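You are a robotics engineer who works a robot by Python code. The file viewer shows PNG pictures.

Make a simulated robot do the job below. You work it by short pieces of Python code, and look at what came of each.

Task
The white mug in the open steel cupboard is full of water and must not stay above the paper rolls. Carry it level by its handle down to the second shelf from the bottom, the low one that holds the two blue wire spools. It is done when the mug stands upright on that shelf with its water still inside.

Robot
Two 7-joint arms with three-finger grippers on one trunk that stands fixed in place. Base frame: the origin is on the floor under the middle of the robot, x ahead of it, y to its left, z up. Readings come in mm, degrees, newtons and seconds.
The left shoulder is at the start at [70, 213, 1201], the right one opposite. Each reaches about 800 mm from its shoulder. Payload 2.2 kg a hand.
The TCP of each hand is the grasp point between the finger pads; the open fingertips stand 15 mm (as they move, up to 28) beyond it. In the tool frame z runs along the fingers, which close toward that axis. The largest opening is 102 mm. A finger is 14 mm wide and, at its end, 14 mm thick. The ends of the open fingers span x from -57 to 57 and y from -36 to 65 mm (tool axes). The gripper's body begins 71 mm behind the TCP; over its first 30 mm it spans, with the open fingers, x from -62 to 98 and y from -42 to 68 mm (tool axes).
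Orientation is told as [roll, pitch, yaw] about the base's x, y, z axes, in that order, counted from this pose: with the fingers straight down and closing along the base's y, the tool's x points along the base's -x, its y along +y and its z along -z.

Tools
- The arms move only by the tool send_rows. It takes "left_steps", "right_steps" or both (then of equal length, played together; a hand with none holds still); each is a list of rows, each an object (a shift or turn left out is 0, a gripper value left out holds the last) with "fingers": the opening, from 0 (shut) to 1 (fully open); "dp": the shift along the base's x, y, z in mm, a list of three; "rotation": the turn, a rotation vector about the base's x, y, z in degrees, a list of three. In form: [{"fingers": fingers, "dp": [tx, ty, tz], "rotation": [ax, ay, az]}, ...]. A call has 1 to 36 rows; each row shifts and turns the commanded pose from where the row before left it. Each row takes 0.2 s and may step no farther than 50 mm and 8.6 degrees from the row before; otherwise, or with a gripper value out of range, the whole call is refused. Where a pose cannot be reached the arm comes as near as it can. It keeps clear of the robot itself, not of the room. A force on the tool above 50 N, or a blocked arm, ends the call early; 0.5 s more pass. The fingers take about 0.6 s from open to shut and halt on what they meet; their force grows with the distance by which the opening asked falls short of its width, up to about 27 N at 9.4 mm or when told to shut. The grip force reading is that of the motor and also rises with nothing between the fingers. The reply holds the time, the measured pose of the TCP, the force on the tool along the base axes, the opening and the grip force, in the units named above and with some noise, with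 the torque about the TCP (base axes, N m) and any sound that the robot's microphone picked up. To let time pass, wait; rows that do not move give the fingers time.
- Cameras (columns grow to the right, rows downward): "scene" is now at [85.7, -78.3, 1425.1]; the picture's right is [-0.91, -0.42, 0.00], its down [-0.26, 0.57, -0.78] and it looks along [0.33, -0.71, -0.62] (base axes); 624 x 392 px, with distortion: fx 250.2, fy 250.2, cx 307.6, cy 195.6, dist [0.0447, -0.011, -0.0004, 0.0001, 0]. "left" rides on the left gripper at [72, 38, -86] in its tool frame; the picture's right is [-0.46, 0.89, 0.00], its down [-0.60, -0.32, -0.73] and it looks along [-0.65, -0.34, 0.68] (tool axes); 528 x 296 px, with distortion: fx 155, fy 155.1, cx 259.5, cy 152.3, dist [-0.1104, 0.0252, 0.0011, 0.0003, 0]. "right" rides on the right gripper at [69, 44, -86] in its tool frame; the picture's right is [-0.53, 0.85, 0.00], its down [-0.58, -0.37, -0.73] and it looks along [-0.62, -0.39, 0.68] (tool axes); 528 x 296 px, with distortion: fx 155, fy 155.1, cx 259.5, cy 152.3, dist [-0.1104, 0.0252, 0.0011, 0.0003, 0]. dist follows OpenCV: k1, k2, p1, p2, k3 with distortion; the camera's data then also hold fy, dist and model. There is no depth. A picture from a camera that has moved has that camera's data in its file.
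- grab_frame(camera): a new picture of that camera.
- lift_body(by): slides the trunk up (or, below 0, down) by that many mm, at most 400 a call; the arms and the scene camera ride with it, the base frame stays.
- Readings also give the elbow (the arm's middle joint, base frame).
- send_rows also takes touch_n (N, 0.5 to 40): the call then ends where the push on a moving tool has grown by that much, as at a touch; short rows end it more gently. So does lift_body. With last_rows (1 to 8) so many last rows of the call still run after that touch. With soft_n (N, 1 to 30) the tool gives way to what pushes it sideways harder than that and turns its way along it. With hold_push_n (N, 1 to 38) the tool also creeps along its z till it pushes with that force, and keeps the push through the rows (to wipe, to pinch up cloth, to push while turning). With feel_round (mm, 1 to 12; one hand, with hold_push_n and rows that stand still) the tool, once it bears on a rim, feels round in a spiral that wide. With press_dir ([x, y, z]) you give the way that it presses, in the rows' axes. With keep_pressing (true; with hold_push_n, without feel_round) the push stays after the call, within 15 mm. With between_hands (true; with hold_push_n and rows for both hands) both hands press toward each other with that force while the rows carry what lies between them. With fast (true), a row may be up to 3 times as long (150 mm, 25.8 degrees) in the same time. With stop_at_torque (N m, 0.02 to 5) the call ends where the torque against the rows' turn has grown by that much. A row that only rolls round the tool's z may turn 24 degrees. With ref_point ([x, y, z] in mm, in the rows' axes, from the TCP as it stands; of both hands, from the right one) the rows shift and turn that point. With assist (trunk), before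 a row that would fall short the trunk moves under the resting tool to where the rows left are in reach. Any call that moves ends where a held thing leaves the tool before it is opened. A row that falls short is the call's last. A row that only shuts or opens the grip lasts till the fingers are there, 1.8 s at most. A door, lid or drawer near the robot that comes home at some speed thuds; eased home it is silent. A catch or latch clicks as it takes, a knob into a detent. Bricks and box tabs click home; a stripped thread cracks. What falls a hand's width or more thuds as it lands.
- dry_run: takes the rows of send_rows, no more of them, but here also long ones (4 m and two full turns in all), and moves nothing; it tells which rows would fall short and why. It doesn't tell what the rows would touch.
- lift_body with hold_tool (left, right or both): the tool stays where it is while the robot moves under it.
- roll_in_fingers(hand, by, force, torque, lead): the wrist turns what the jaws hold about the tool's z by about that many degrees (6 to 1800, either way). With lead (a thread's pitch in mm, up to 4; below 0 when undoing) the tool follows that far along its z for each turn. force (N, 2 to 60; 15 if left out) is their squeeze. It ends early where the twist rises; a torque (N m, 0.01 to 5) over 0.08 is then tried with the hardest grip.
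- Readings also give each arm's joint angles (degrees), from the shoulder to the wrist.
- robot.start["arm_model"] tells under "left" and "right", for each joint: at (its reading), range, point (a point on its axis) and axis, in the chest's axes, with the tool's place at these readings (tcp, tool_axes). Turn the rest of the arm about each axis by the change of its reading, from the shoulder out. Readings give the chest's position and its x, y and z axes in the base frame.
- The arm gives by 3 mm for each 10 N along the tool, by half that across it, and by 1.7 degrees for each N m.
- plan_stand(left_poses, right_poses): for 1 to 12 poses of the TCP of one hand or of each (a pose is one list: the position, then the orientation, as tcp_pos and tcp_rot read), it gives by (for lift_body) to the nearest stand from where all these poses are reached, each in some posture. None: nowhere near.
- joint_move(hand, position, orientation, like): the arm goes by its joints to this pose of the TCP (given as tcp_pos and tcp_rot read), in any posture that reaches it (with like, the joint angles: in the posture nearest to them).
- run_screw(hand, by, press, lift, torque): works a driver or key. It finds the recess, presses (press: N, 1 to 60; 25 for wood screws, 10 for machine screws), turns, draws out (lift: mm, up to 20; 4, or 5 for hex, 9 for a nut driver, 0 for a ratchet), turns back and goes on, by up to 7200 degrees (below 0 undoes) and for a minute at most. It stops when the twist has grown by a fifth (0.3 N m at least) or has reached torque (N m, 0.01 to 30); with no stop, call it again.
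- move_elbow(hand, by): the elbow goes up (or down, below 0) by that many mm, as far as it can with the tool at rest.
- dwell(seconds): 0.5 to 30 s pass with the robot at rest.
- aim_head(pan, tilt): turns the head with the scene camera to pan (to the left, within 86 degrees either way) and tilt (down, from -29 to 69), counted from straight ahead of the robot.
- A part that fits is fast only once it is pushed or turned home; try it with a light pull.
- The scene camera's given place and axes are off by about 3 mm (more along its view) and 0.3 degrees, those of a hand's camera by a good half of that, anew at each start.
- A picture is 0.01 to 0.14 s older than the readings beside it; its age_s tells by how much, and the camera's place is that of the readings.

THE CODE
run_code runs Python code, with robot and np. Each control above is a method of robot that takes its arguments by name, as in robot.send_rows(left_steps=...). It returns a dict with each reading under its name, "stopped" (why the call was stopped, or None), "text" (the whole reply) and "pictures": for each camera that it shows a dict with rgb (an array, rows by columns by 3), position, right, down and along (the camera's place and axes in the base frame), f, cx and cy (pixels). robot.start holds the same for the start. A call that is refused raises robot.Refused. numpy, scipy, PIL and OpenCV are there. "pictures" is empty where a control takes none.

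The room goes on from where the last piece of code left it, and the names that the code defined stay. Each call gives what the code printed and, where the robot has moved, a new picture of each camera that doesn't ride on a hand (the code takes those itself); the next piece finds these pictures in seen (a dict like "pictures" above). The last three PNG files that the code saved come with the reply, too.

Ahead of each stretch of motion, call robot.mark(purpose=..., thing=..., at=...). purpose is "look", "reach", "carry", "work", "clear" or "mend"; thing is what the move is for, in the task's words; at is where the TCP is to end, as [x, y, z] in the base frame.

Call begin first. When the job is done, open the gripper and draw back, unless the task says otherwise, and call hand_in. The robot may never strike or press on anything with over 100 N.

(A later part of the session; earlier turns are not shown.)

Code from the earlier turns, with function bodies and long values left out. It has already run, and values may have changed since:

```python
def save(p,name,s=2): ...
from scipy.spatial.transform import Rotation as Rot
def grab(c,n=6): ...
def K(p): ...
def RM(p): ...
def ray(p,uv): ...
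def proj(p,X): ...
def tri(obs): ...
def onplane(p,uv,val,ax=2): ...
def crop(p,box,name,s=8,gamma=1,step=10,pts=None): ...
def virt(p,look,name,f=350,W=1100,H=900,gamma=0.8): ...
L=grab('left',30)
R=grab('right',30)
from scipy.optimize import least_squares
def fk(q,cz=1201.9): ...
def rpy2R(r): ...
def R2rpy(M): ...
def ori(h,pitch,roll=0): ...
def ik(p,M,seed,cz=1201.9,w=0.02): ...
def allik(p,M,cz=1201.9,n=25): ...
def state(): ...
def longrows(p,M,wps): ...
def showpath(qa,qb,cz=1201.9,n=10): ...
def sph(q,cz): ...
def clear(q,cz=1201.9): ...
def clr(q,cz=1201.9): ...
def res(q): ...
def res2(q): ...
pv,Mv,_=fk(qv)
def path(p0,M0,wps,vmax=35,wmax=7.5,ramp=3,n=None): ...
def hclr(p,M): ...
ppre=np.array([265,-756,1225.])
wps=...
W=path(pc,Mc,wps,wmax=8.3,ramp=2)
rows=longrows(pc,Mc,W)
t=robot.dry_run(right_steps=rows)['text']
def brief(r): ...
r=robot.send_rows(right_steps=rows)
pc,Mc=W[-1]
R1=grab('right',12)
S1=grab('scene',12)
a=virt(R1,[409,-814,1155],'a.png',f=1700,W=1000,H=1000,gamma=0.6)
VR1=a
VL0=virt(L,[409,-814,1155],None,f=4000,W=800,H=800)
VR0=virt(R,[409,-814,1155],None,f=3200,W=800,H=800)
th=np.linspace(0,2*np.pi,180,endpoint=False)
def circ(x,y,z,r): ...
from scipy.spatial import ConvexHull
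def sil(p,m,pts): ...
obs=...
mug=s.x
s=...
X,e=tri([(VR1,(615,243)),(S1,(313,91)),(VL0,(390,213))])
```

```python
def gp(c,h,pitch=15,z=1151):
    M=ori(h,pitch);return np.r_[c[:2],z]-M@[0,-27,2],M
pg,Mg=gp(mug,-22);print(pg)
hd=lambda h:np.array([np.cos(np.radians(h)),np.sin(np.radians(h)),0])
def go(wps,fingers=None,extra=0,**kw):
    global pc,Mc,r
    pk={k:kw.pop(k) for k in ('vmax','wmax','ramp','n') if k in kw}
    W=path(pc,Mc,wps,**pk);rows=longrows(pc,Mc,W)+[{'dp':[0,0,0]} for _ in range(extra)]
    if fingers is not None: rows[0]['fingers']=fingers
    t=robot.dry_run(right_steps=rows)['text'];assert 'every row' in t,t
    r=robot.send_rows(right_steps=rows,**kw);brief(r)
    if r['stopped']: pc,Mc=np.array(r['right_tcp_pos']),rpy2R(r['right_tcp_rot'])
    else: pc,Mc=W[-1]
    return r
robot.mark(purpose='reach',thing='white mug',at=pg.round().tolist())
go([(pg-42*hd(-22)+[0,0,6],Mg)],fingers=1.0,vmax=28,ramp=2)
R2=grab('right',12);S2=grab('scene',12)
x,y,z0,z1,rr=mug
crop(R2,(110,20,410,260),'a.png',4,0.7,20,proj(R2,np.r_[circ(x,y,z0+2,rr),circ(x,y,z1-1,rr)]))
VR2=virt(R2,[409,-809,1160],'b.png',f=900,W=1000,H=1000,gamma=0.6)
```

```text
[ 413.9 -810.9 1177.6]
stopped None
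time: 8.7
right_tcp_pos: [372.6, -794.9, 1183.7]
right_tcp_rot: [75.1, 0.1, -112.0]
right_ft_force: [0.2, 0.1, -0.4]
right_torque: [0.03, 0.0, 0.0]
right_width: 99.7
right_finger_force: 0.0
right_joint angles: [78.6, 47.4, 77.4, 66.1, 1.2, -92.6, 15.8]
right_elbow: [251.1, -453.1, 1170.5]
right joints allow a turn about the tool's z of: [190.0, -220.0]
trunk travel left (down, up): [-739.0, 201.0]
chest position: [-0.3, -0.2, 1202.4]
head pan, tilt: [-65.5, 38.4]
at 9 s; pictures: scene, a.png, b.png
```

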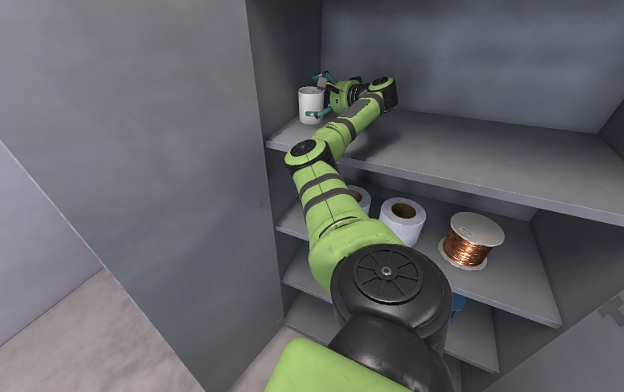

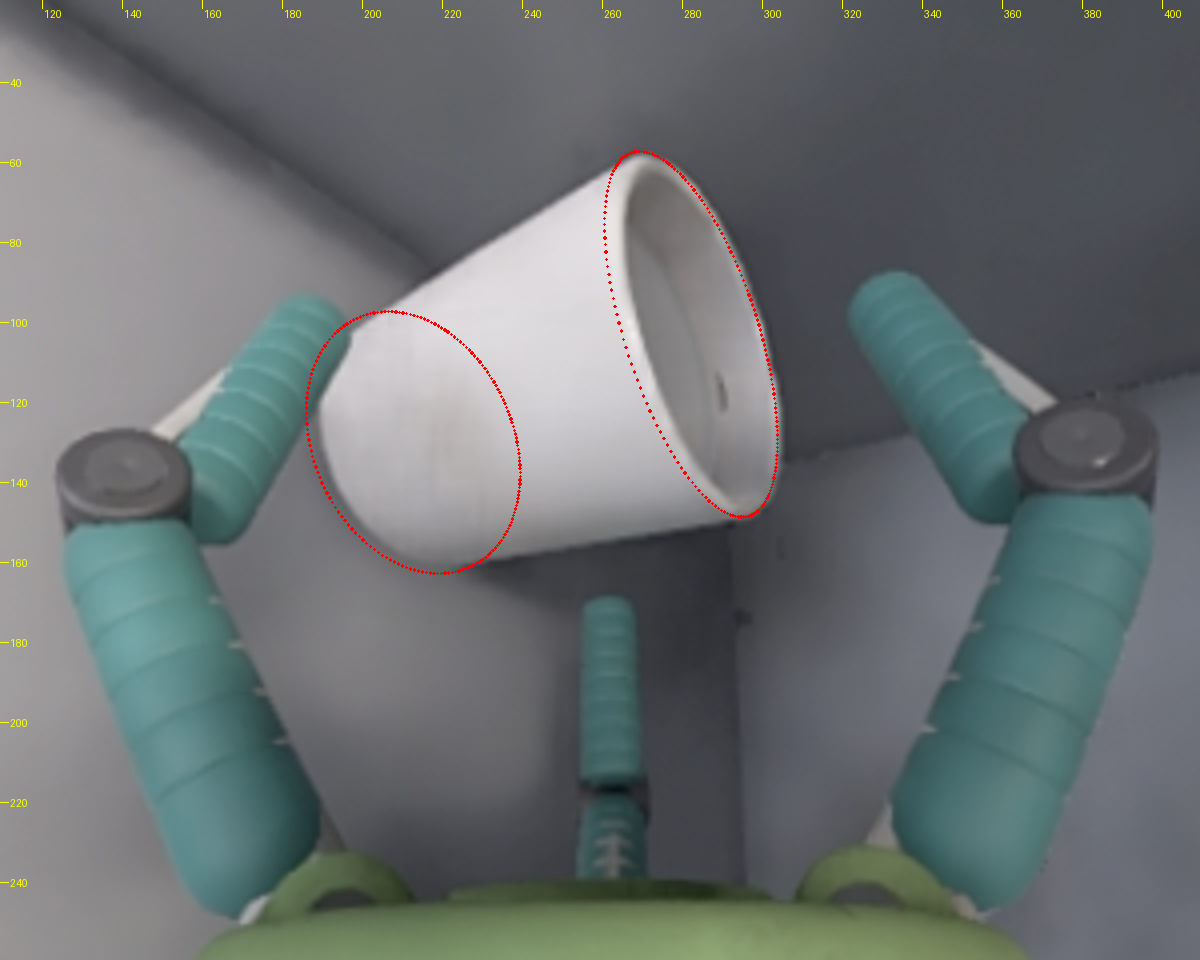

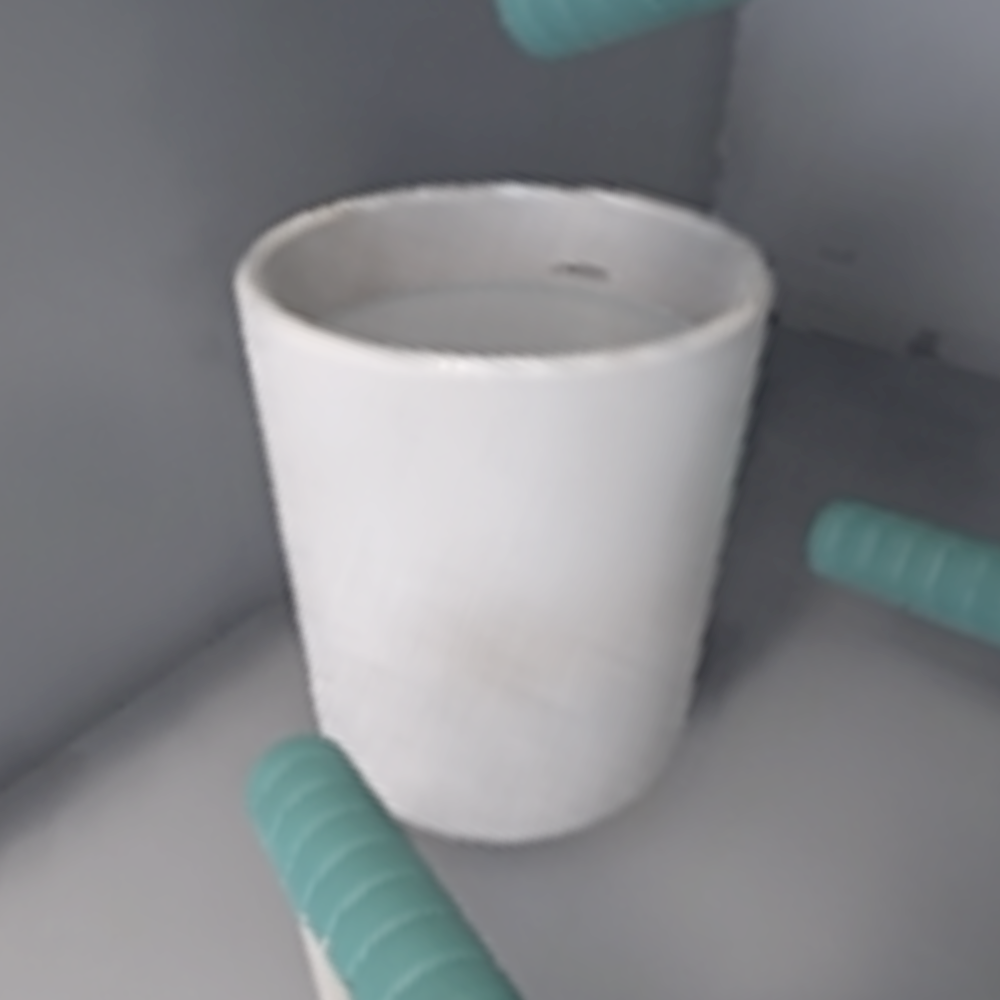

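```python
go([(pg,Mg)],vmax=15,ramp=1,touch_n=5)
if not r['stopped']:
    r=robot.send_rows(right_steps=[{'fingers':0.85},{},{},{}]);brief(r)
R3=grab('right');save(R3,'a.png')
```

```text
stopped None
time: 11.0
right_tcp_pos: [412.8, -809.7, 1177.7]
right_tcp_rot: [75.0, 0.2, -112.2]
right_ft_force: [-0.9, -0.8, 0.3]
right_torque: [-0.05, 0.03, -0.04]
right_width: 99.9
right_finger_force: 0.8
right_joint angles: [79.4, 48.8, 76.1, 55.0, 1.4, -82.9, 16.3]
right_elbow: [246.0, -460.8, 1175.5]
right joints allow a turn about the tool's z of: [180.0, -220.0]
trunk travel left (down, up): [-739.0, 201.0]
chest position: [-0.4, -0.3, 1202.4]
head pan, tilt: [-65.5, 38.4]
stopped None
time: 12.1
right_tcp_pos: [413.3, -810.0, 1177.4]
right_tcp_rot: [75.0, 0.1, -112.2]
right_ft_force: [-0.8, -1.0, -1.3]
right_mean force: [-0.81, -0.82, -0.53]
right_torque: [-0.04, 0.01, -0.04]
right_width: 87.7
right_finger_force: 6.7
right_joint angles: [79.4, 48.7, 76.1, 55.1, 1.3, -82.8, 16.3]
right_elbow: [247.7, -459.8, 1176.9]
right joints allow a turn about the tool's z of: [180.0, -220.0]
trunk travel left (down, up): [-739.0, 201.0]
chest position: [-0.5, -0.7, 1202.4]
head pan, tilt: [-65.5, 38.4]
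at 12 s; pictures: scene, a.png
```

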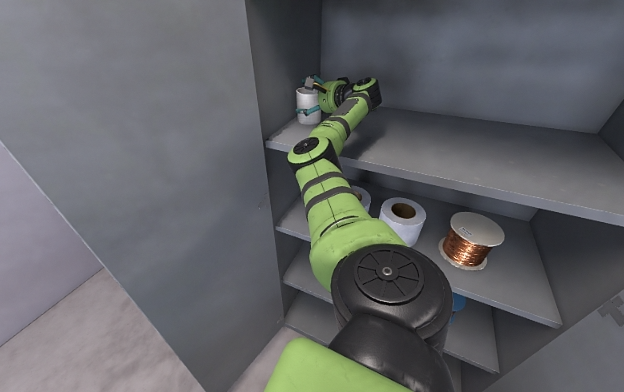

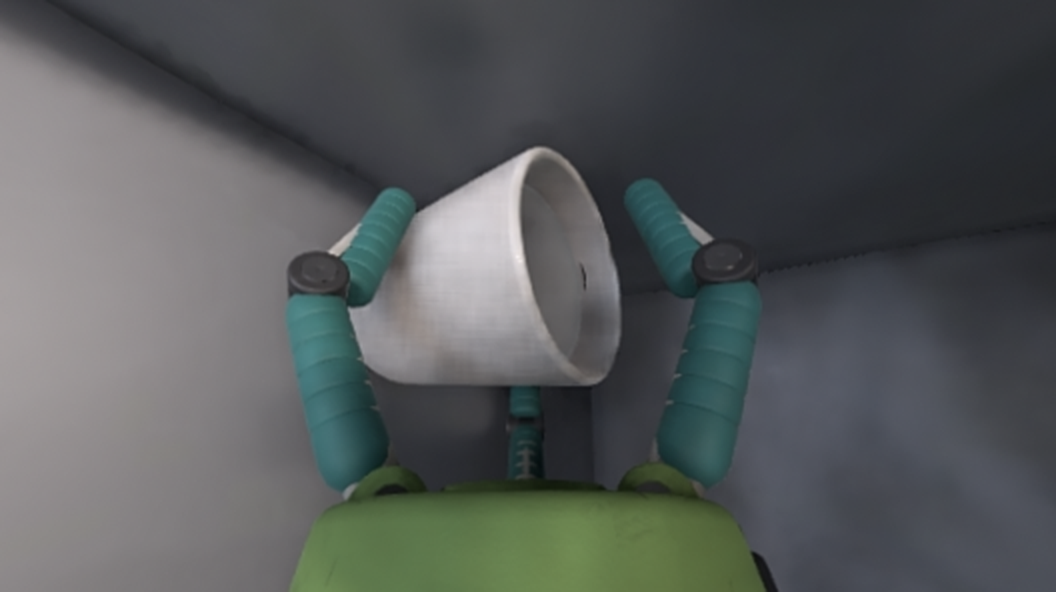

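```python
R3=grab('right',12);S3=grab('scene',12);L3=grab('left',12)
C=np.r_[circ(x,y,z0+2,rr),circ(x,y,z1-1,rr)]
crop(R3,(130,50,390,250),'a.png',5,0.8,10,proj(R3,C))
crop(S3,(280,65,355,135),'b.png',14,0.8,5,proj(S3,C[::4]))
```

```text
at 13 s; pictures: a.png, b.png
```

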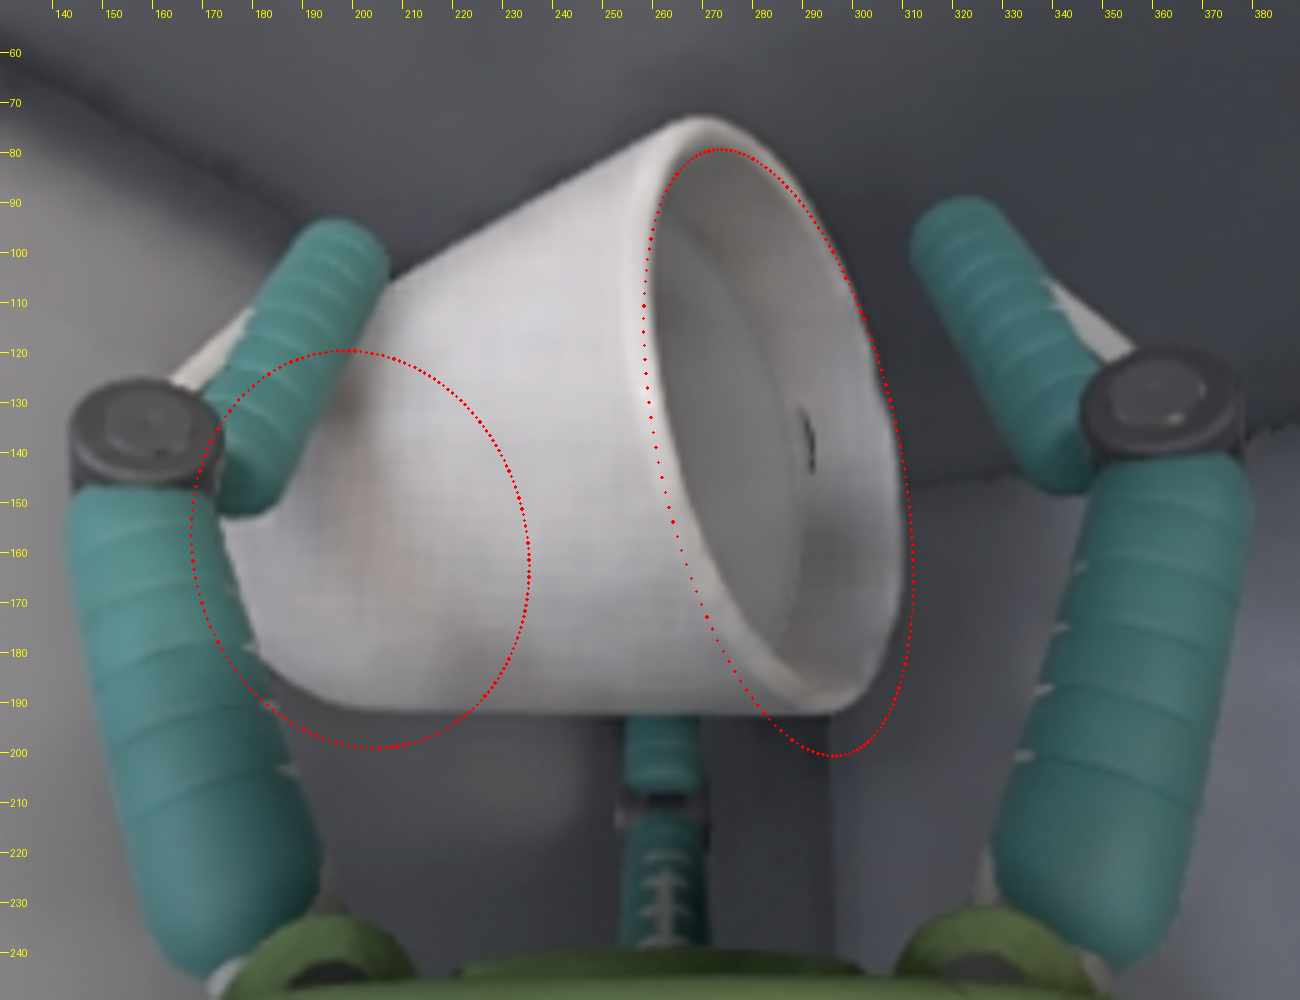

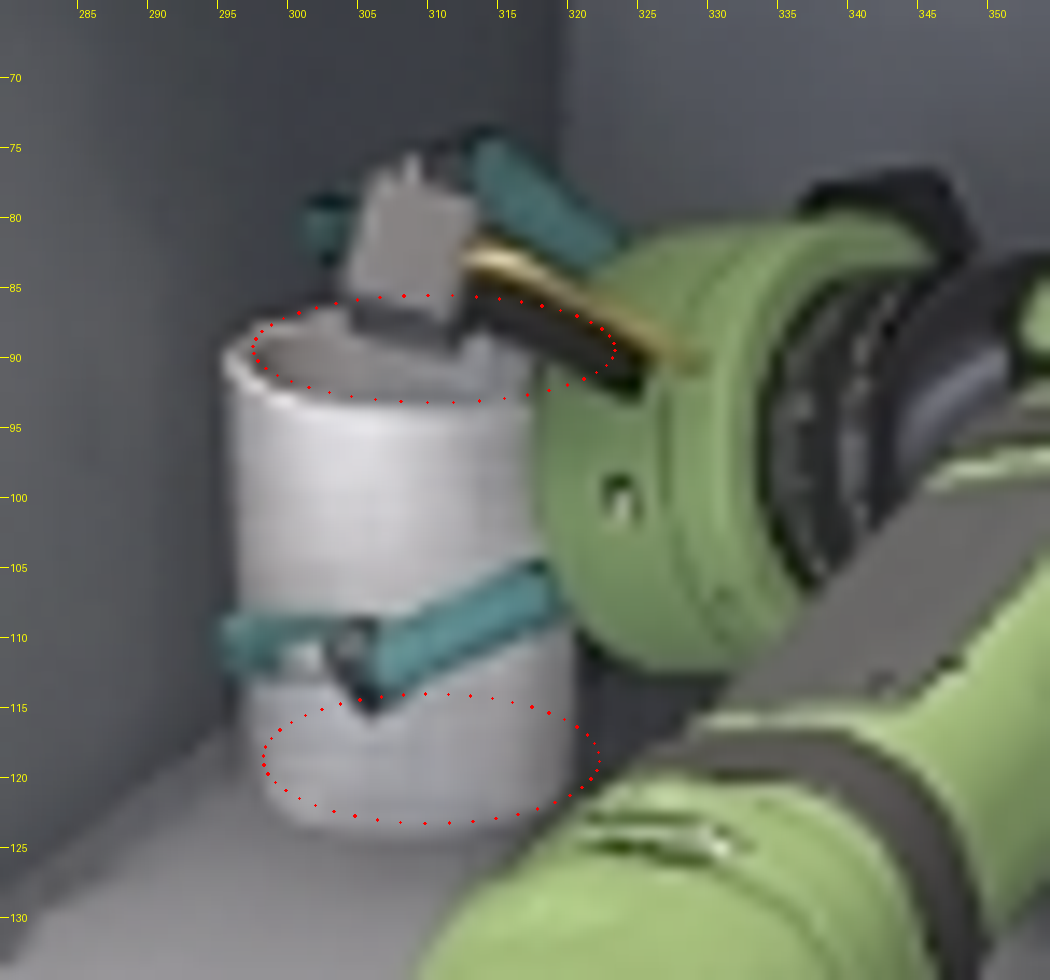

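```python
u3=[(220,98.5),(240,87),(260,75.5),(270,72.5),(285,80),(300,106),(310,150),(310,168),(305,186),(295,192.3),(250,192.3),(210,192),(190,188)]
s=least_squares(lambda m:sil(R3,[m[0],m[1],m[2]-91,m[2],39.1],u3),[412,-809,1204]);print(s.x,s.fun);mug3=s.x
pm=np.array(r['right_tcp_pos']);Mm=rpy2R(r['right_tcp_rot'])
print('mug axis in tool',Mm.T@(np.r_[mug3[:2],1151]-pm))
for nm,uv,a in [('tip',(196.5,104),330),('tip',(323,100),90),('knuckle',(158,136),330),('heel',(177,144),330)]:
    o,d=ray(R3,uv);o=Mm.T@(o-pm);d=Mm.T@d;n=np.array([-np.sin(np.radians(a)),np.cos(np.radians(a)),0]);X=o-d*(o@n)/(d@n);print(nm,X,np.hypot(*X[:2]))
o,d=ray(R3,(291.5,137.5));ts=np.linspace(0,300,3001);Q=o+ts[:,None]*d;i=np.where(np.hypot(*(Q[:,:2]-mug3[:2]).T)<35)[0][-1];print(Q[i],np.degrees(np.arctan2(*(Q[i,:2]-mug3[:2])[::-1])))
```

```text
[ 414.4 -807.6 1203.4] [-0.4  0.1  0.5 -0.1  0.3 -0.6 -0.8 -0.3  1.4  0.7 -0.2 -1.2 -0.5]
mug axis in tool [  2.6 -25.5   7. ]
tip [ 46.2 -26.7  12.7] 53.37995155579407
tip [ 0.  51.1 13.8] 51.1050164851808
knuckle [ 54.3 -31.3 -27. ] 62.67729962441736
heel [ 45.2 -26.1 -28.1] 52.217194327708306
[ 424.  -841.2 1188.1] -74.01897495519485
at 13 s; pictures: none, as the robot has not moved
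```

```python
def gp2(c,h,dz=0):
    M=ori(h,15);return np.r_[c[:2],1151+dz]-M@[0,-25.7,7],M
c0=(pc+Mc@[0,-25.7,7]);print(c0);c1=np.array([205,-715.]);h2=-147
def dragp(s): return gp2(c0[:2]+(c1-c0[:2])*s,-22+(h2+22)*s,c0[2]-1151-0.4)
h3=h2+128;ph=np.r_[c1,1157]-68*hd(h3)
Wt=[dragp(s) for s in np.linspace(0,1,9)[1:]];print([hclr(*w) for w in Wt])
Wt+=[(Wt[-1][0]-45*hd(h2)+[0,0,30],Wt[-1][1]),([185,-680,1280],ori(-80,15,15)),(ph-50*hd(h3)+[0,0,20],ori(h3,5,30)),(ph,ori(h3,5,30)),([270,-530,1175],ori(-15,5,30))]
print(robot.dry_run(right_steps=longrows(pc,Mc,Wt))['text'])
robot.mark(purpose='work',thing='white mug (turn it on its shelf to bring the handle round)',at=dragp(1)[0].round().tolist())
r=robot.send_rows(right_steps=[{'fingers':0.80},{}]);print(r['right_width'],r['right_finger_force'],r['right_ft_force'])
go([dragp(s) for s in (0.1,0.2,0.3,0.4)],vmax=14,wmax=6,ramp=3,extra=2)
R4=grab('right');save(R4,'a.png')
```

```text
[ 414. -811. 1151.]
[31, 31, 31, 31, 31, 31, 31, 31]
right hand would fall short: row 11 (row 11: joint 1, 6 at its end (1 is at the shoulder); short by 4.0 mm and 2.0 degrees; another posture of the arm reaches the last pose; with assist the robot looks for a place from which the rows are in reach)
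87.1 20.5 [-1.6, -0.8, 0.1]
stopped None
time: 20.9
right_tcp_pos: [331.4, -771.0, 1176.8]
right_tcp_rot: [75.0, 0.2, -162.2]
right_ft_force: [2.3, -0.5, -0.1]
right_mean force: [0.97, -0.9, -0.98]
right_torque: [-0.01, 0.04, 0.02]
right_width: 86.6
right_finger_force: 20.0
right_joint angles: [76.0, 16.0, 75.3, 100.8, -27.7, -53.7, 40.4]
right_elbow: [344.5, -321.9, 1140.1]
right joints allow a turn about the tool's z of: [290.0, -330.0]
trunk travel left (down, up): [-739.0, 201.0]
chest position: [0.0, -0.6, 1201.4]
head pan, tilt: [-65.5, 38.4]
at 21 s; pictures: scene, a.png
```

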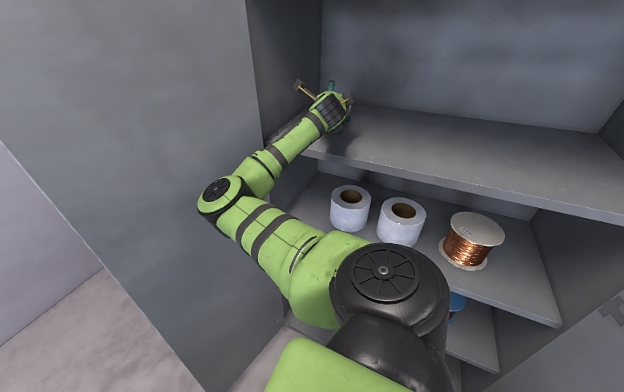

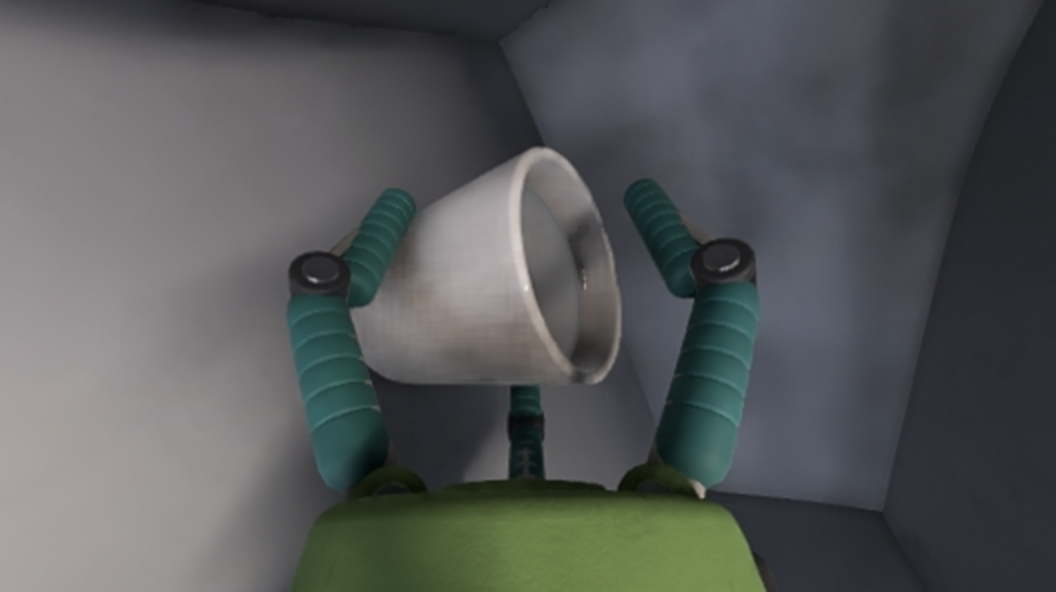

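```python
cm=(pc+Mc@[0,-25.7,7]);print(cm)
def rest(c1,h2): return [gp2(cm[:2]+(np.array(c1)-cm[:2])*s,-72+(h2+72)*s,cm[2]-1151) for s in np.linspace(0,1,6)[1:]]
for c1,h2 in [((205,-715),-147),((195,-710),-152),((190,-705),-157),((180,-720),-160),((200,-695),-152)]:
    h3=h2+128;ph=np.r_[c1,1157]-68*hd(h3);Wt=rest(c1,h2);cl=[hclr(*w) for w in Wt]
    Wt+=[(Wt[-1][0]-25*hd(h2)+[0,0,40],ori(h2+5,15)),([180,-690,1285],ori(-85,15,15)),(ph-45*hd(h3)+[0,0,20],ori(h3,5,30)),(ph,ori(h3,5,30)),([270,-530,1175],ori(-20,5,30))]
    print(c1,h2,cl,[hclr(np.array(w[0]),w[1]) for w in Wt[5:]],robot.dry_run(right_steps=longrows(pc,Mc,Wt))['text'])
```

```text
[ 330.4 -772.6 1150.6]
(205, -715) -147 [31, 31, 31, 31, 31] [30, 32, 11, -8, 63] every row is in reach
(195, -710) -152 [31, 31, 31, 31, 31] [26, 32, 11, -8, 63] every row is in reach
(190, -705) -157 [31, 31, 31, 31, 31] [20, 32, 11, -8, 63] every row is in reach
(180, -720) -160 [31, 31, 31, 31, 31] [24, 32, 11, -8, 63] every row is in reach
(200, -695) -152 [31, 31, 31, 31, 31] [25, 32, 11, -8, 63] every row is in reach
at 23 s; pictures: scene
```

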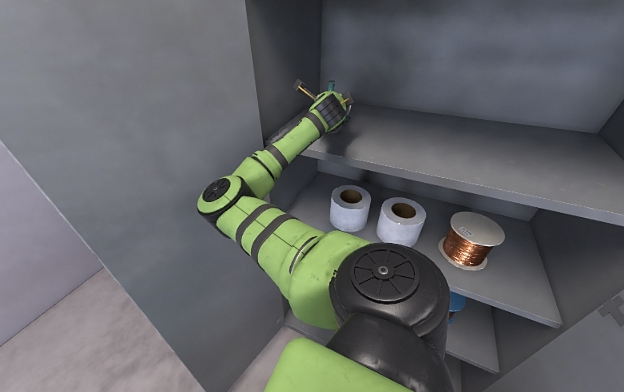

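```python
c1=(185,-705);h2=-154;Wt=rest(c1,h2)
robot.mark(purpose='work',thing='white mug (turn it on its shelf to bring the handle round)',at=Wt[-1][0].round().tolist())
go(Wt,vmax=14,wmax=6,ramp=3,extra=3)
R5=grab('right',10);S5=grab('scene',16);L5=grab('left',10);save(R5,'a.png');save(L5,'c.png')
VS5=virt(S5,[170,-700,1160],'b.png',f=3000,W=1000,H=900,gamma=0.8)
```

```text
stopped None
time: 27.2
right_tcp_pos: [187.0, -705.2, 1177.3]
right_tcp_rot: [75.2, 0.2, 116.1]
right_ft_force: [2.5, -0.1, 1.4]
right_mean force: [1.51, -0.91, 0.03]
right_torque: [0.02, 0.0, -0.02]
right_width: 87.2
right_finger_force: 20.4
right_joint angles: [74.2, 22.5, 66.9, 72.1, -132.4, -75.5, 152.2]
right_elbow: [328.5, -353.9, 1139.2]
right joints allow a turn about the tool's z of: [20.0, -340.0]
trunk travel left (down, up): [-739.0, 201.0]
chest position: [0.2, -0.4, 1201.7]
head pan, tilt: [-65.5, 38.4]
at 28 s; pictures: scene, a.png, c.png, b.png
```

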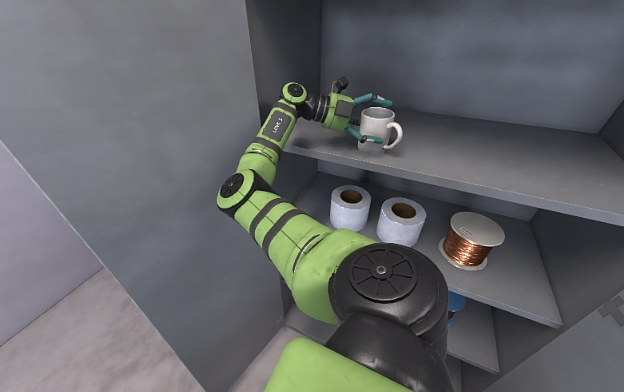

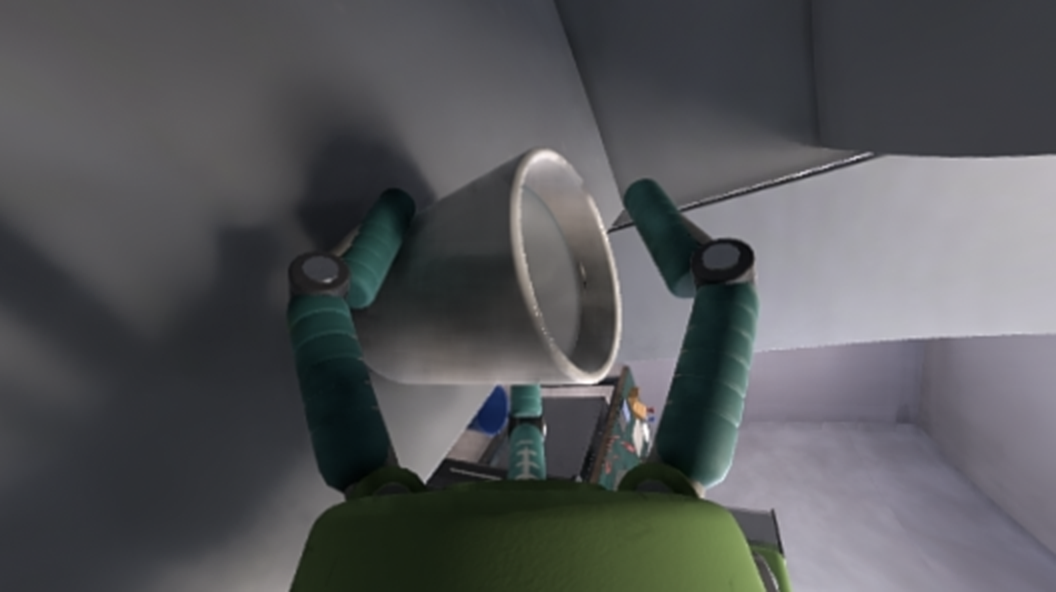

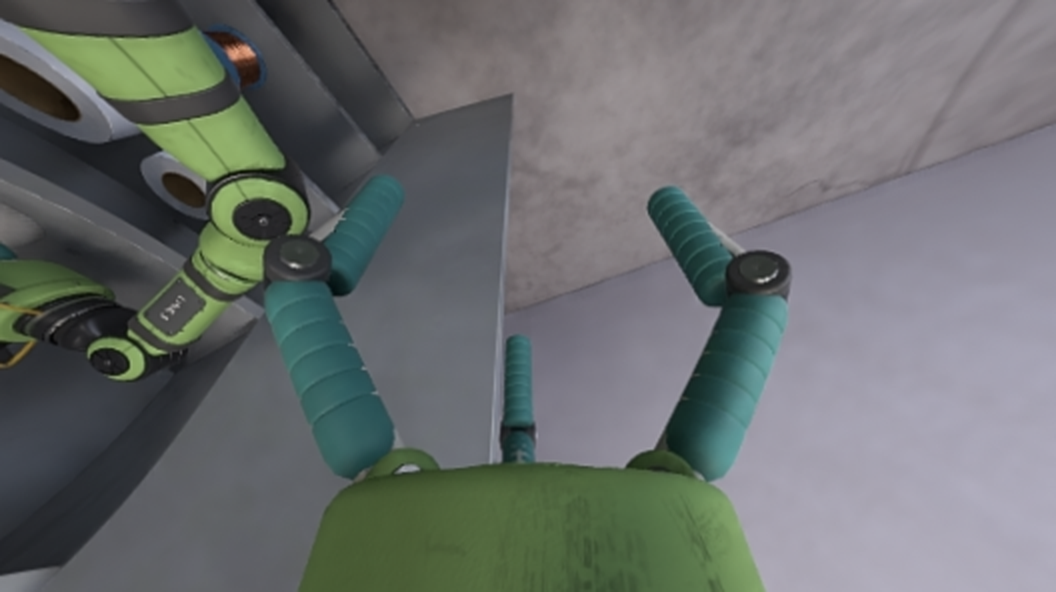

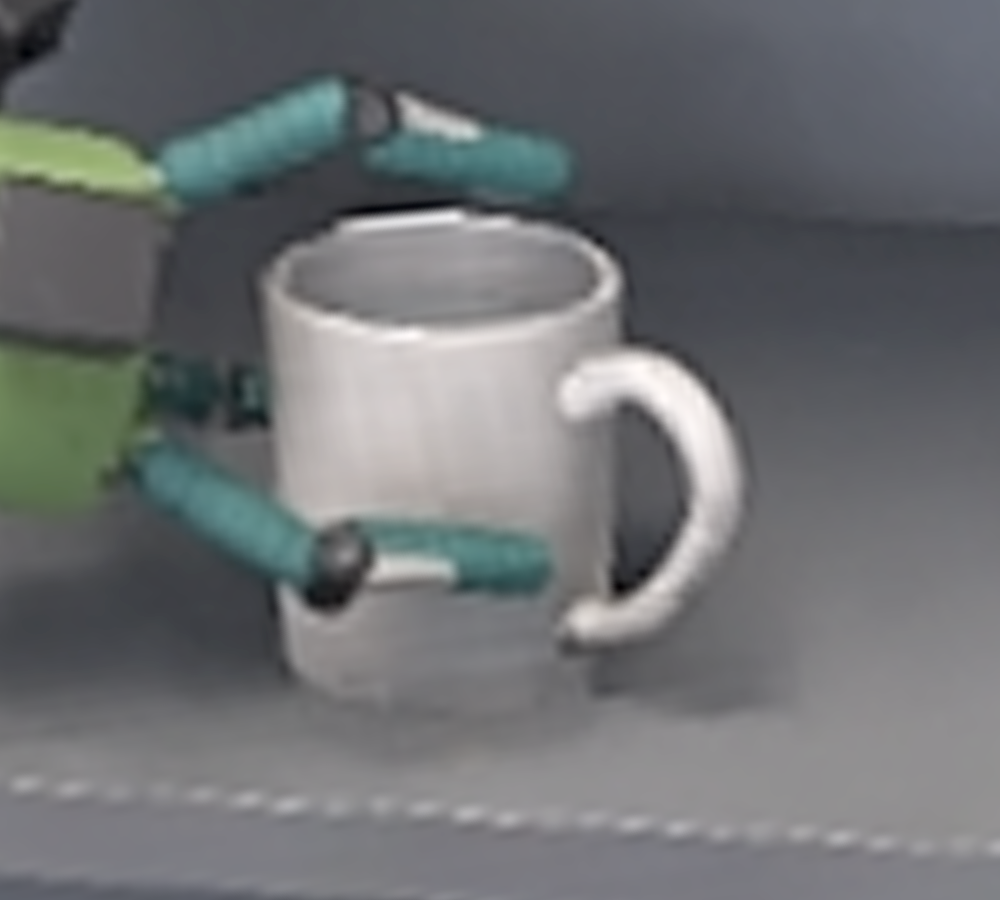

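```python
pm=np.array(r['right_tcp_pos']);Mm=rpy2R(r['right_tcp_rot']);mc=(pm+Mm@[0,-25.7,7])[:2];print(mc)
u5=[(263,290),(275,470),(286,660),(450,209),(625,280),(613,520),(340,221),(570,228)]
s=least_squares(lambda m:sil(VS5,[m[0],m[1],1112,1203.6,39.1],u5),mc);print('scene fit',s.x,s.fun);ms=s.x
def onvert(p,uv,c,h):
    o,d=ray(p,uv);n=hd(h+90);X=o+d*((np.r_[c,0]-o)@n)/(d@n);return np.array([(X-np.r_[c,0])@hd(h),X[2]])
for uv in [(578,393),(578,625)]:
    o,d=ray(VS5,uv);Q=o+np.linspace(0,900,9001)[:,None]*d;i=np.where(np.hypot(*(Q[:,:2]-ms).T)<39.1)[0][0];print(Q[i],np.degrees(np.arctan2(*(Q[i,:2]-ms)[::-1])))
for uv in [(578,393),(635,375),(685,410),(715,480),(700,550),(655,608),(578,625)]: print(uv,onvert(VS5,uv,ms,152))
def mugclr(p,M,c,op=100):
    rf=op/2+7;best=1e9
    for a in np.radians([90,210,330]):
        e=np.array([np.cos(a),np.sin(a),0])
        for rad,z,rs in [(rf,8,7),(rf,-5,7),(rf,-18,7),(rf,-32,7),(rf+4,-33,8),((rf+38)/2,-52,7),(0,-100,40)]:
            X=p+M@(rad*e+[0,0,z]);dr=np.hypot(*(X[:2]-c))-39.1;dz=X[2]-1204
            best=min(best,(np.hypot(max(dr,0),max(dz,0)) if max(dr,dz)>0 else max(dr,dz))-rs)
    return int(best)
h3=-28;Mh=ori(h3,0,-30);ph=np.r_[mc,1161]-64.5*hd(h3)+4.2*hd(h3+90);pso=ph-62*hd(h3)+[0,0,12]
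wps=[(pc-26*hd(h2)+[0,0,30],Mc),(pc-28*hd(h2)+[-4,0,85],ori(h2+10,12)),([175,-690,1285],ori(-90,8,-12)),([85,-655,1240],ori(-42,3,-27)),(pso,Mh)]
W=path(pc,Mc,wps,vmax=25,wmax=8,ramp=2);print(len(W));print([hclr(*w) for w in W]);print([mugclr(*w,mc) for w in W])
print(robot.dry_run(right_steps=longrows(pc,Mc,W+[(ph,Mh),(ph+[0,0,25],Mh),([260,-510,1186],ori(-22,0,-30))]))['text'])
```

```text
[ 186.9 -705.4]
scene fit [ 183.  -701.1] [ 3.7 -2.6  5.7  2.6  6.6 -1.5  2.7  2.3]
[ 150.2 -679.9 1183. ] 147.1428526416506
[ 149.7 -680.6 1126.6] 148.47434019523246
(578, 393) [  36.7 1181.4]
(635, 375) [  51.4 1189. ]
(685, 410) [  64.3 1183.9]
(715, 480) [  72.2 1169.7]
(700, 550) [  69.  1152.3]
(655, 608) [  57.8 1135.2]
(578, 625) [  37.4 1125.2]
23
[33, 27, 22, 28, 43, 68, 67, 66, 65, 66, 68, 71, 72, 75, 80, 87, 96, 91, 77, 56, 32, 13, 9]
[2, 5, 7, 9, 24, 30, 34, 36, 36, 36, 36, 35, 33, 30, 24, 18, 24, 40, 56, 66, 72, 76, 76]
right hand would fall short: row 26 (row 26: joint 4 at its end (1 is at the shoulder); short by 28.0 mm and 1.0 degrees; the last pose is in reach with the trunk moved by 100.0 mm; with assist the robot looks for a place from which the rows are in reach)
at 30 s; pictures: scene
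```

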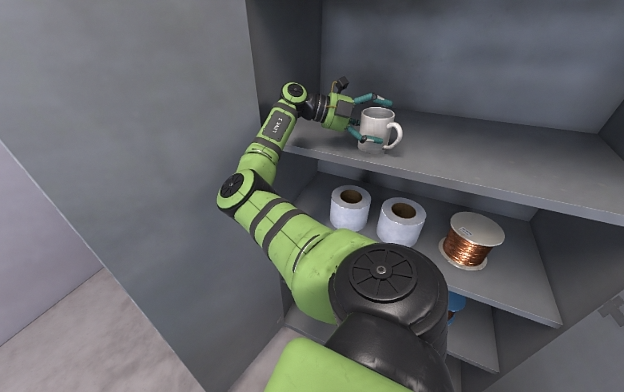

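```python
h3=-29;Mh=ori(h3,0,-30);ph=np.r_[mc,1161]-64.5*hd(h3)+4.2*hd(h3+90);pso=ph-58*hd(h3)+[0,0,8]
wps[-1]=(pso,Mh)
W=path(pc,Mc,wps,vmax=25,wmax=8,ramp=2);rows=[{'fingers':1.0},{}]+longrows(pc,Mc,W);rows[10]['fingers']=0.5
t=robot.dry_run(right_steps=rows)['text'];assert 'every row' in t,t
robot.mark(purpose='reach',thing="white mug's handle",at=pso.round().tolist())
r=robot.send_rows(right_steps=rows);brief(r);pc,Mc=W[-1]
R6=grab('right',12);S6=grab('scene',12);save(R6,'a.png')
VS6=virt(S6,[130,-680,1160],'b.png',f=2400,W=1200,H=800,gamma=0.8)
VR6=virt(R6,[160,-690,1160],'c.png',f=1000,W=1100,H=900,gamma=0.8)
```

```text
stopped None
time: 39.9
right_tcp_pos: [82.5, -641.9, 1169.5]
right_tcp_rot: [90.4, -29.8, -119.4]
right_ft_force: [0.3, -0.3, 0.6]
right_torque: [-0.02, -0.01, -0.01]
right_width: 48.5
right_finger_force: 0.0
right_joint angles: [-3.4, 34.8, 125.2, 112.9, 80.7, -103.1, 23.4]
right_elbow: [38.7, -405.4, 967.2]
right joints allow a turn about the tool's z of: [150.0, -190.0]
trunk travel left (down, up): [-739.0, 201.0]
chest position: [-0.3, -0.1, 1201.7]
head pan, tilt: [-65.5, 38.4]
at 40 s; pictures: scene, a.png, b.png, c.png
```

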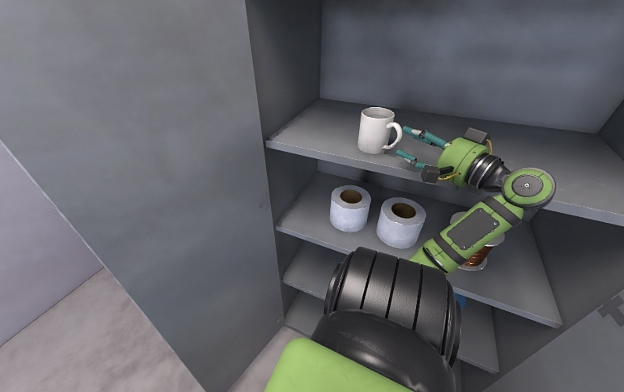

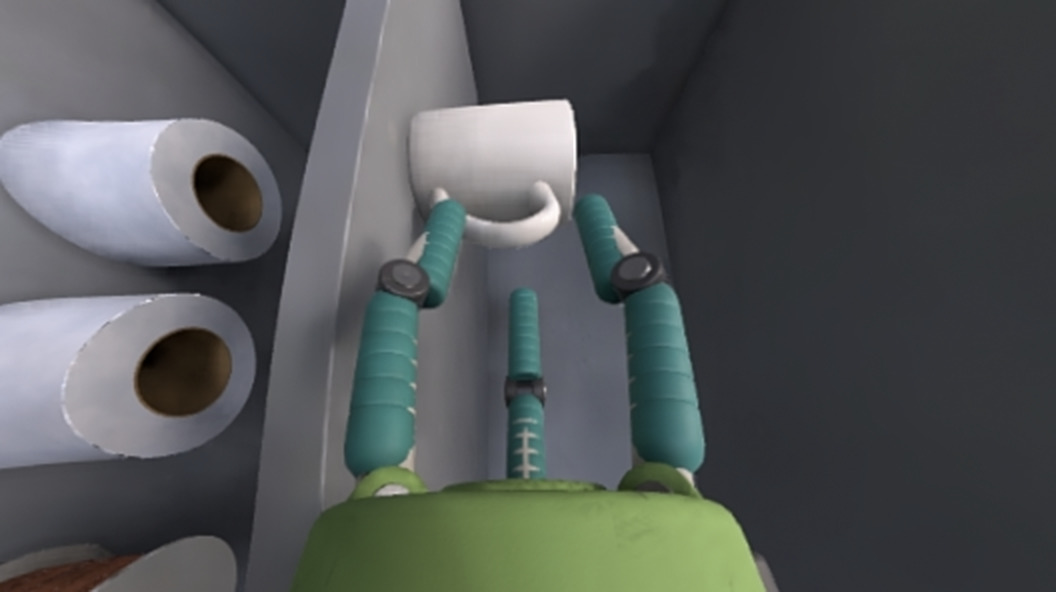

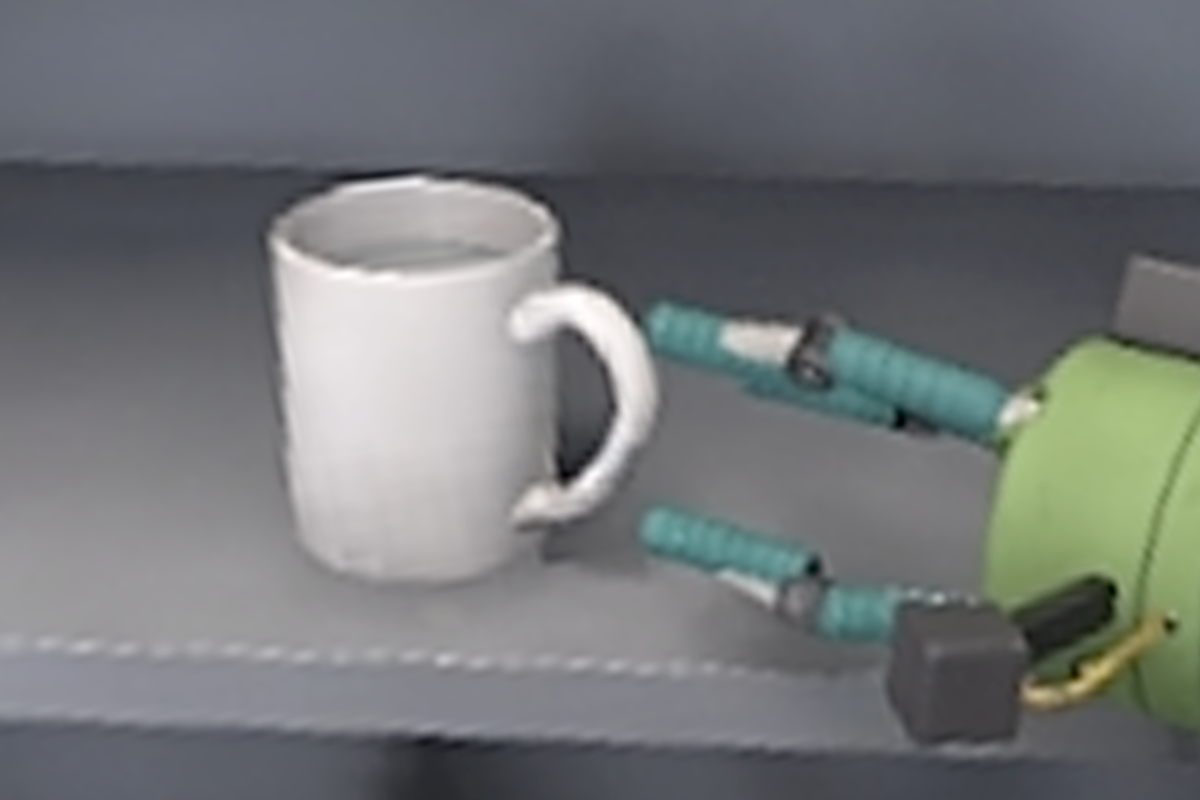

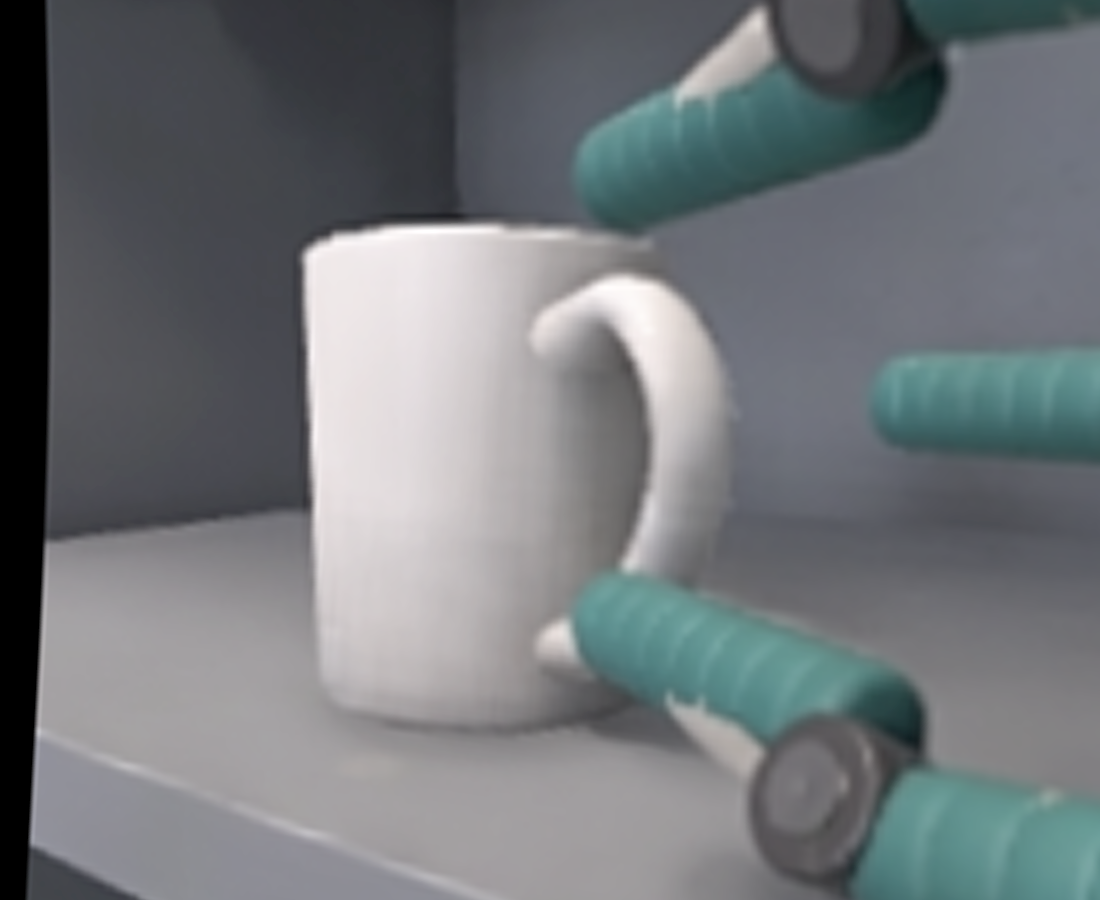

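```python
pm=np.array(r['right_tcp_pos']);Mm=rpy2R(r['right_tcp_rot'])
u6=[(302,270),(311,480),(319,660),(470,223),(340,230),(620,232),(666,270),(470,728),(360,716),(600,714)]
us=[(268,245),(282,400),(294,530),(420,176),(561,235),(555,420),(340,186),(510,192),(410,584)]
s=least_squares(lambda m:sil(VR6,[*m,39.1],u6),[*mc,1112,1204]);print('hand',s.x,s.fun);m6=s.x
s=least_squares(lambda m:sil(VS6,[m[0],m[1],m6[2],m6[3],39.1],us),mc);print('scene',s.x,s.fun);ms=s.x
for p,uv,c in [(VR6,(552,333),m6[:2]),(VR6,(555,648),m6[:2]),(VS6,(523,320),ms),(VS6,(524,510),ms)]:
    o,d=ray(p,uv);Q=o+np.linspace(0,900,9001)[:,None]*d;i=np.where(np.hypot(*(Q[:,:2]-c).T)<39.1)[0][0];print(Q[i],np.degrees(np.arctan2(*(Q[i,:2]-c)[::-1])))
for nm,a,b in [('apex',(690,440),(636,395)),('uptip',(620,180),(672,327)),('lowtip',(618,622),(665,531))]:
    X,e=tri([(VR6,a),(VS6,b)]);print(nm,X,e,'rel tcp',(X-pm)@hd(h3),(X-pm)@hd(h3+90),X[2]-pm[2],'polar',np.hypot(*(X[:2]-m6[:2])),np.degrees(np.arctan2(*(X[:2]-m6[:2])[::-1])))
rf=48.5/2+7
for a in np.radians([90,210,330]): print(proj(VR6,pm+Mm@[rf*np.cos(a),rf*np.sin(a),20]),proj(VS6,pm+Mm@[rf*np.cos(a),rf*np.sin(a),20]))
for h in (147,150,153): print(h,onvert(VR6,(690,440),m6[:2],h),onvert(VR6,(630,295),m6[:2],h),onvert(VR6,(665,570),m6[:2],h))
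print('shelf edge',onplane(VR6,(60,738),1110),onplane(VR6,(470,893),1110),onplane(VS6,(100,645),1110),onplane(VS6,(700,668),1110))
```

```text
hand [ 186.9 -704.7 1107.1 1202.9] [ 5.1 -0.5 -5.6 -1.3  1.8 -0.3  0.4 -1.4  2.1 -0.6]
scene [ 183.5 -703.7] [ 5.7  0.7 -3.4  0.5  5.8 -1.6 -0.3 -4.  -2.6]
[ 154.6 -682.8 1182.5] 145.9177262549242
[ 154.2 -683.3 1122.7] 146.81531302138765
[ 151.1 -681.8 1182.3] 145.91848803754164
[ 151.5 -681.3 1124.9] 144.89259693389636
apex [ 120.1 -672.5 1164.5] [array([ 2.8, -2.8]), array([-1.5,  1.8])] rel tcp 47.71010387107164 -8.563023970053186 -4.970509047373525 polar 74.17367496573078 154.2750745105258
uptip [ 110.  -635.2 1198.9] [array([ 11.4, -10. ]), array([-5.3,  4.8])] rel tcp 20.762601737031485 19.165170298292693 29.404948919358958 polar 103.69579845982337 137.90687254934966
lowtip [ 109.8 -632.5 1144.2] [array([ 1.2, -1.9]), array([-0.4,  1. ])] rel tcp 19.268345516917226 21.449055428985066 -25.321840675956537 polar 105.68541720494672 136.88434555065237
[[661.  189.5]] [[677.3 335.9]]
[[934.  408.3]] [[766.2 374.4]]
[[655.2 625.9]] [[673.2 528. ]]
147 [  88.8 1165.1] [  69.7 1187.1] [  81.8 1145.2]
150 [  81.6 1164.6] [  63.2 1187.7] [  74.8 1143.7]
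153 [  75.7 1164.2] [  58.  1188.2] [  69.1 1142.4]
shelf edge [ 219.1 -621.9 1110. ] [ 124.5 -621.5 1110. ] [ 258.6 -622.9 1110. ] [  99.7 -622.5 1110. ]
at 40 s; pictures: none, as the robot has not moved
```

```python
mc=np.array([186.9,-705.1]);h3=-27;Mh=ori(h3,0,-30);ph=np.r_[mc,1162]-66.5*hd(h3)+4.6*hd(h3+90);print(ph,pc)
robot.mark(purpose='reach',thing="white mug's handle",at=ph.round().tolist())
go([(ph-25*hd(h3)+[0,0,1],Mh),(ph,Mh)],fingers=0.38,vmax=14,ramp=2,touch_n=4)
R7=grab('right',12);S7=grab('scene',12)
VS7=virt(S7,[130,-680,1160],'b.png',f=2400,W=1200,H=800,gamma=0.8)
VR7=virt(R7,[160,-690,1160],'c.png',f=800,W=1100,H=900,gamma=0.9)
```

```text
[ 129.7 -670.8 1162. ] [  81.8 -642.3 1169. ]
stopped None
time: 42.9
right_tcp_pos: [131.6, -670.1, 1162.6]
right_tcp_rot: [90.2, -29.9, -117.4]
right_ft_force: [-0.7, 0.4, 0.1]
right_torque: [0.0, -0.02, 0.0]
right_width: 36.8
right_finger_force: 0.1
right_joint angles: [-6.8, 32.3, 114.1, 109.0, 80.8, -90.5, 21.0]
right_elbow: [29.1, -396.9, 963.8]
right joints allow a turn about the tool's z of: [160.0, -190.0]
trunk travel left (down, up): [-739.0, 201.0]
chest position: [-0.6, -0.0, 1201.8]
head pan, tilt: [-65.5, 38.4]
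at 43 s; pictures: scene, b.png, c.png
```

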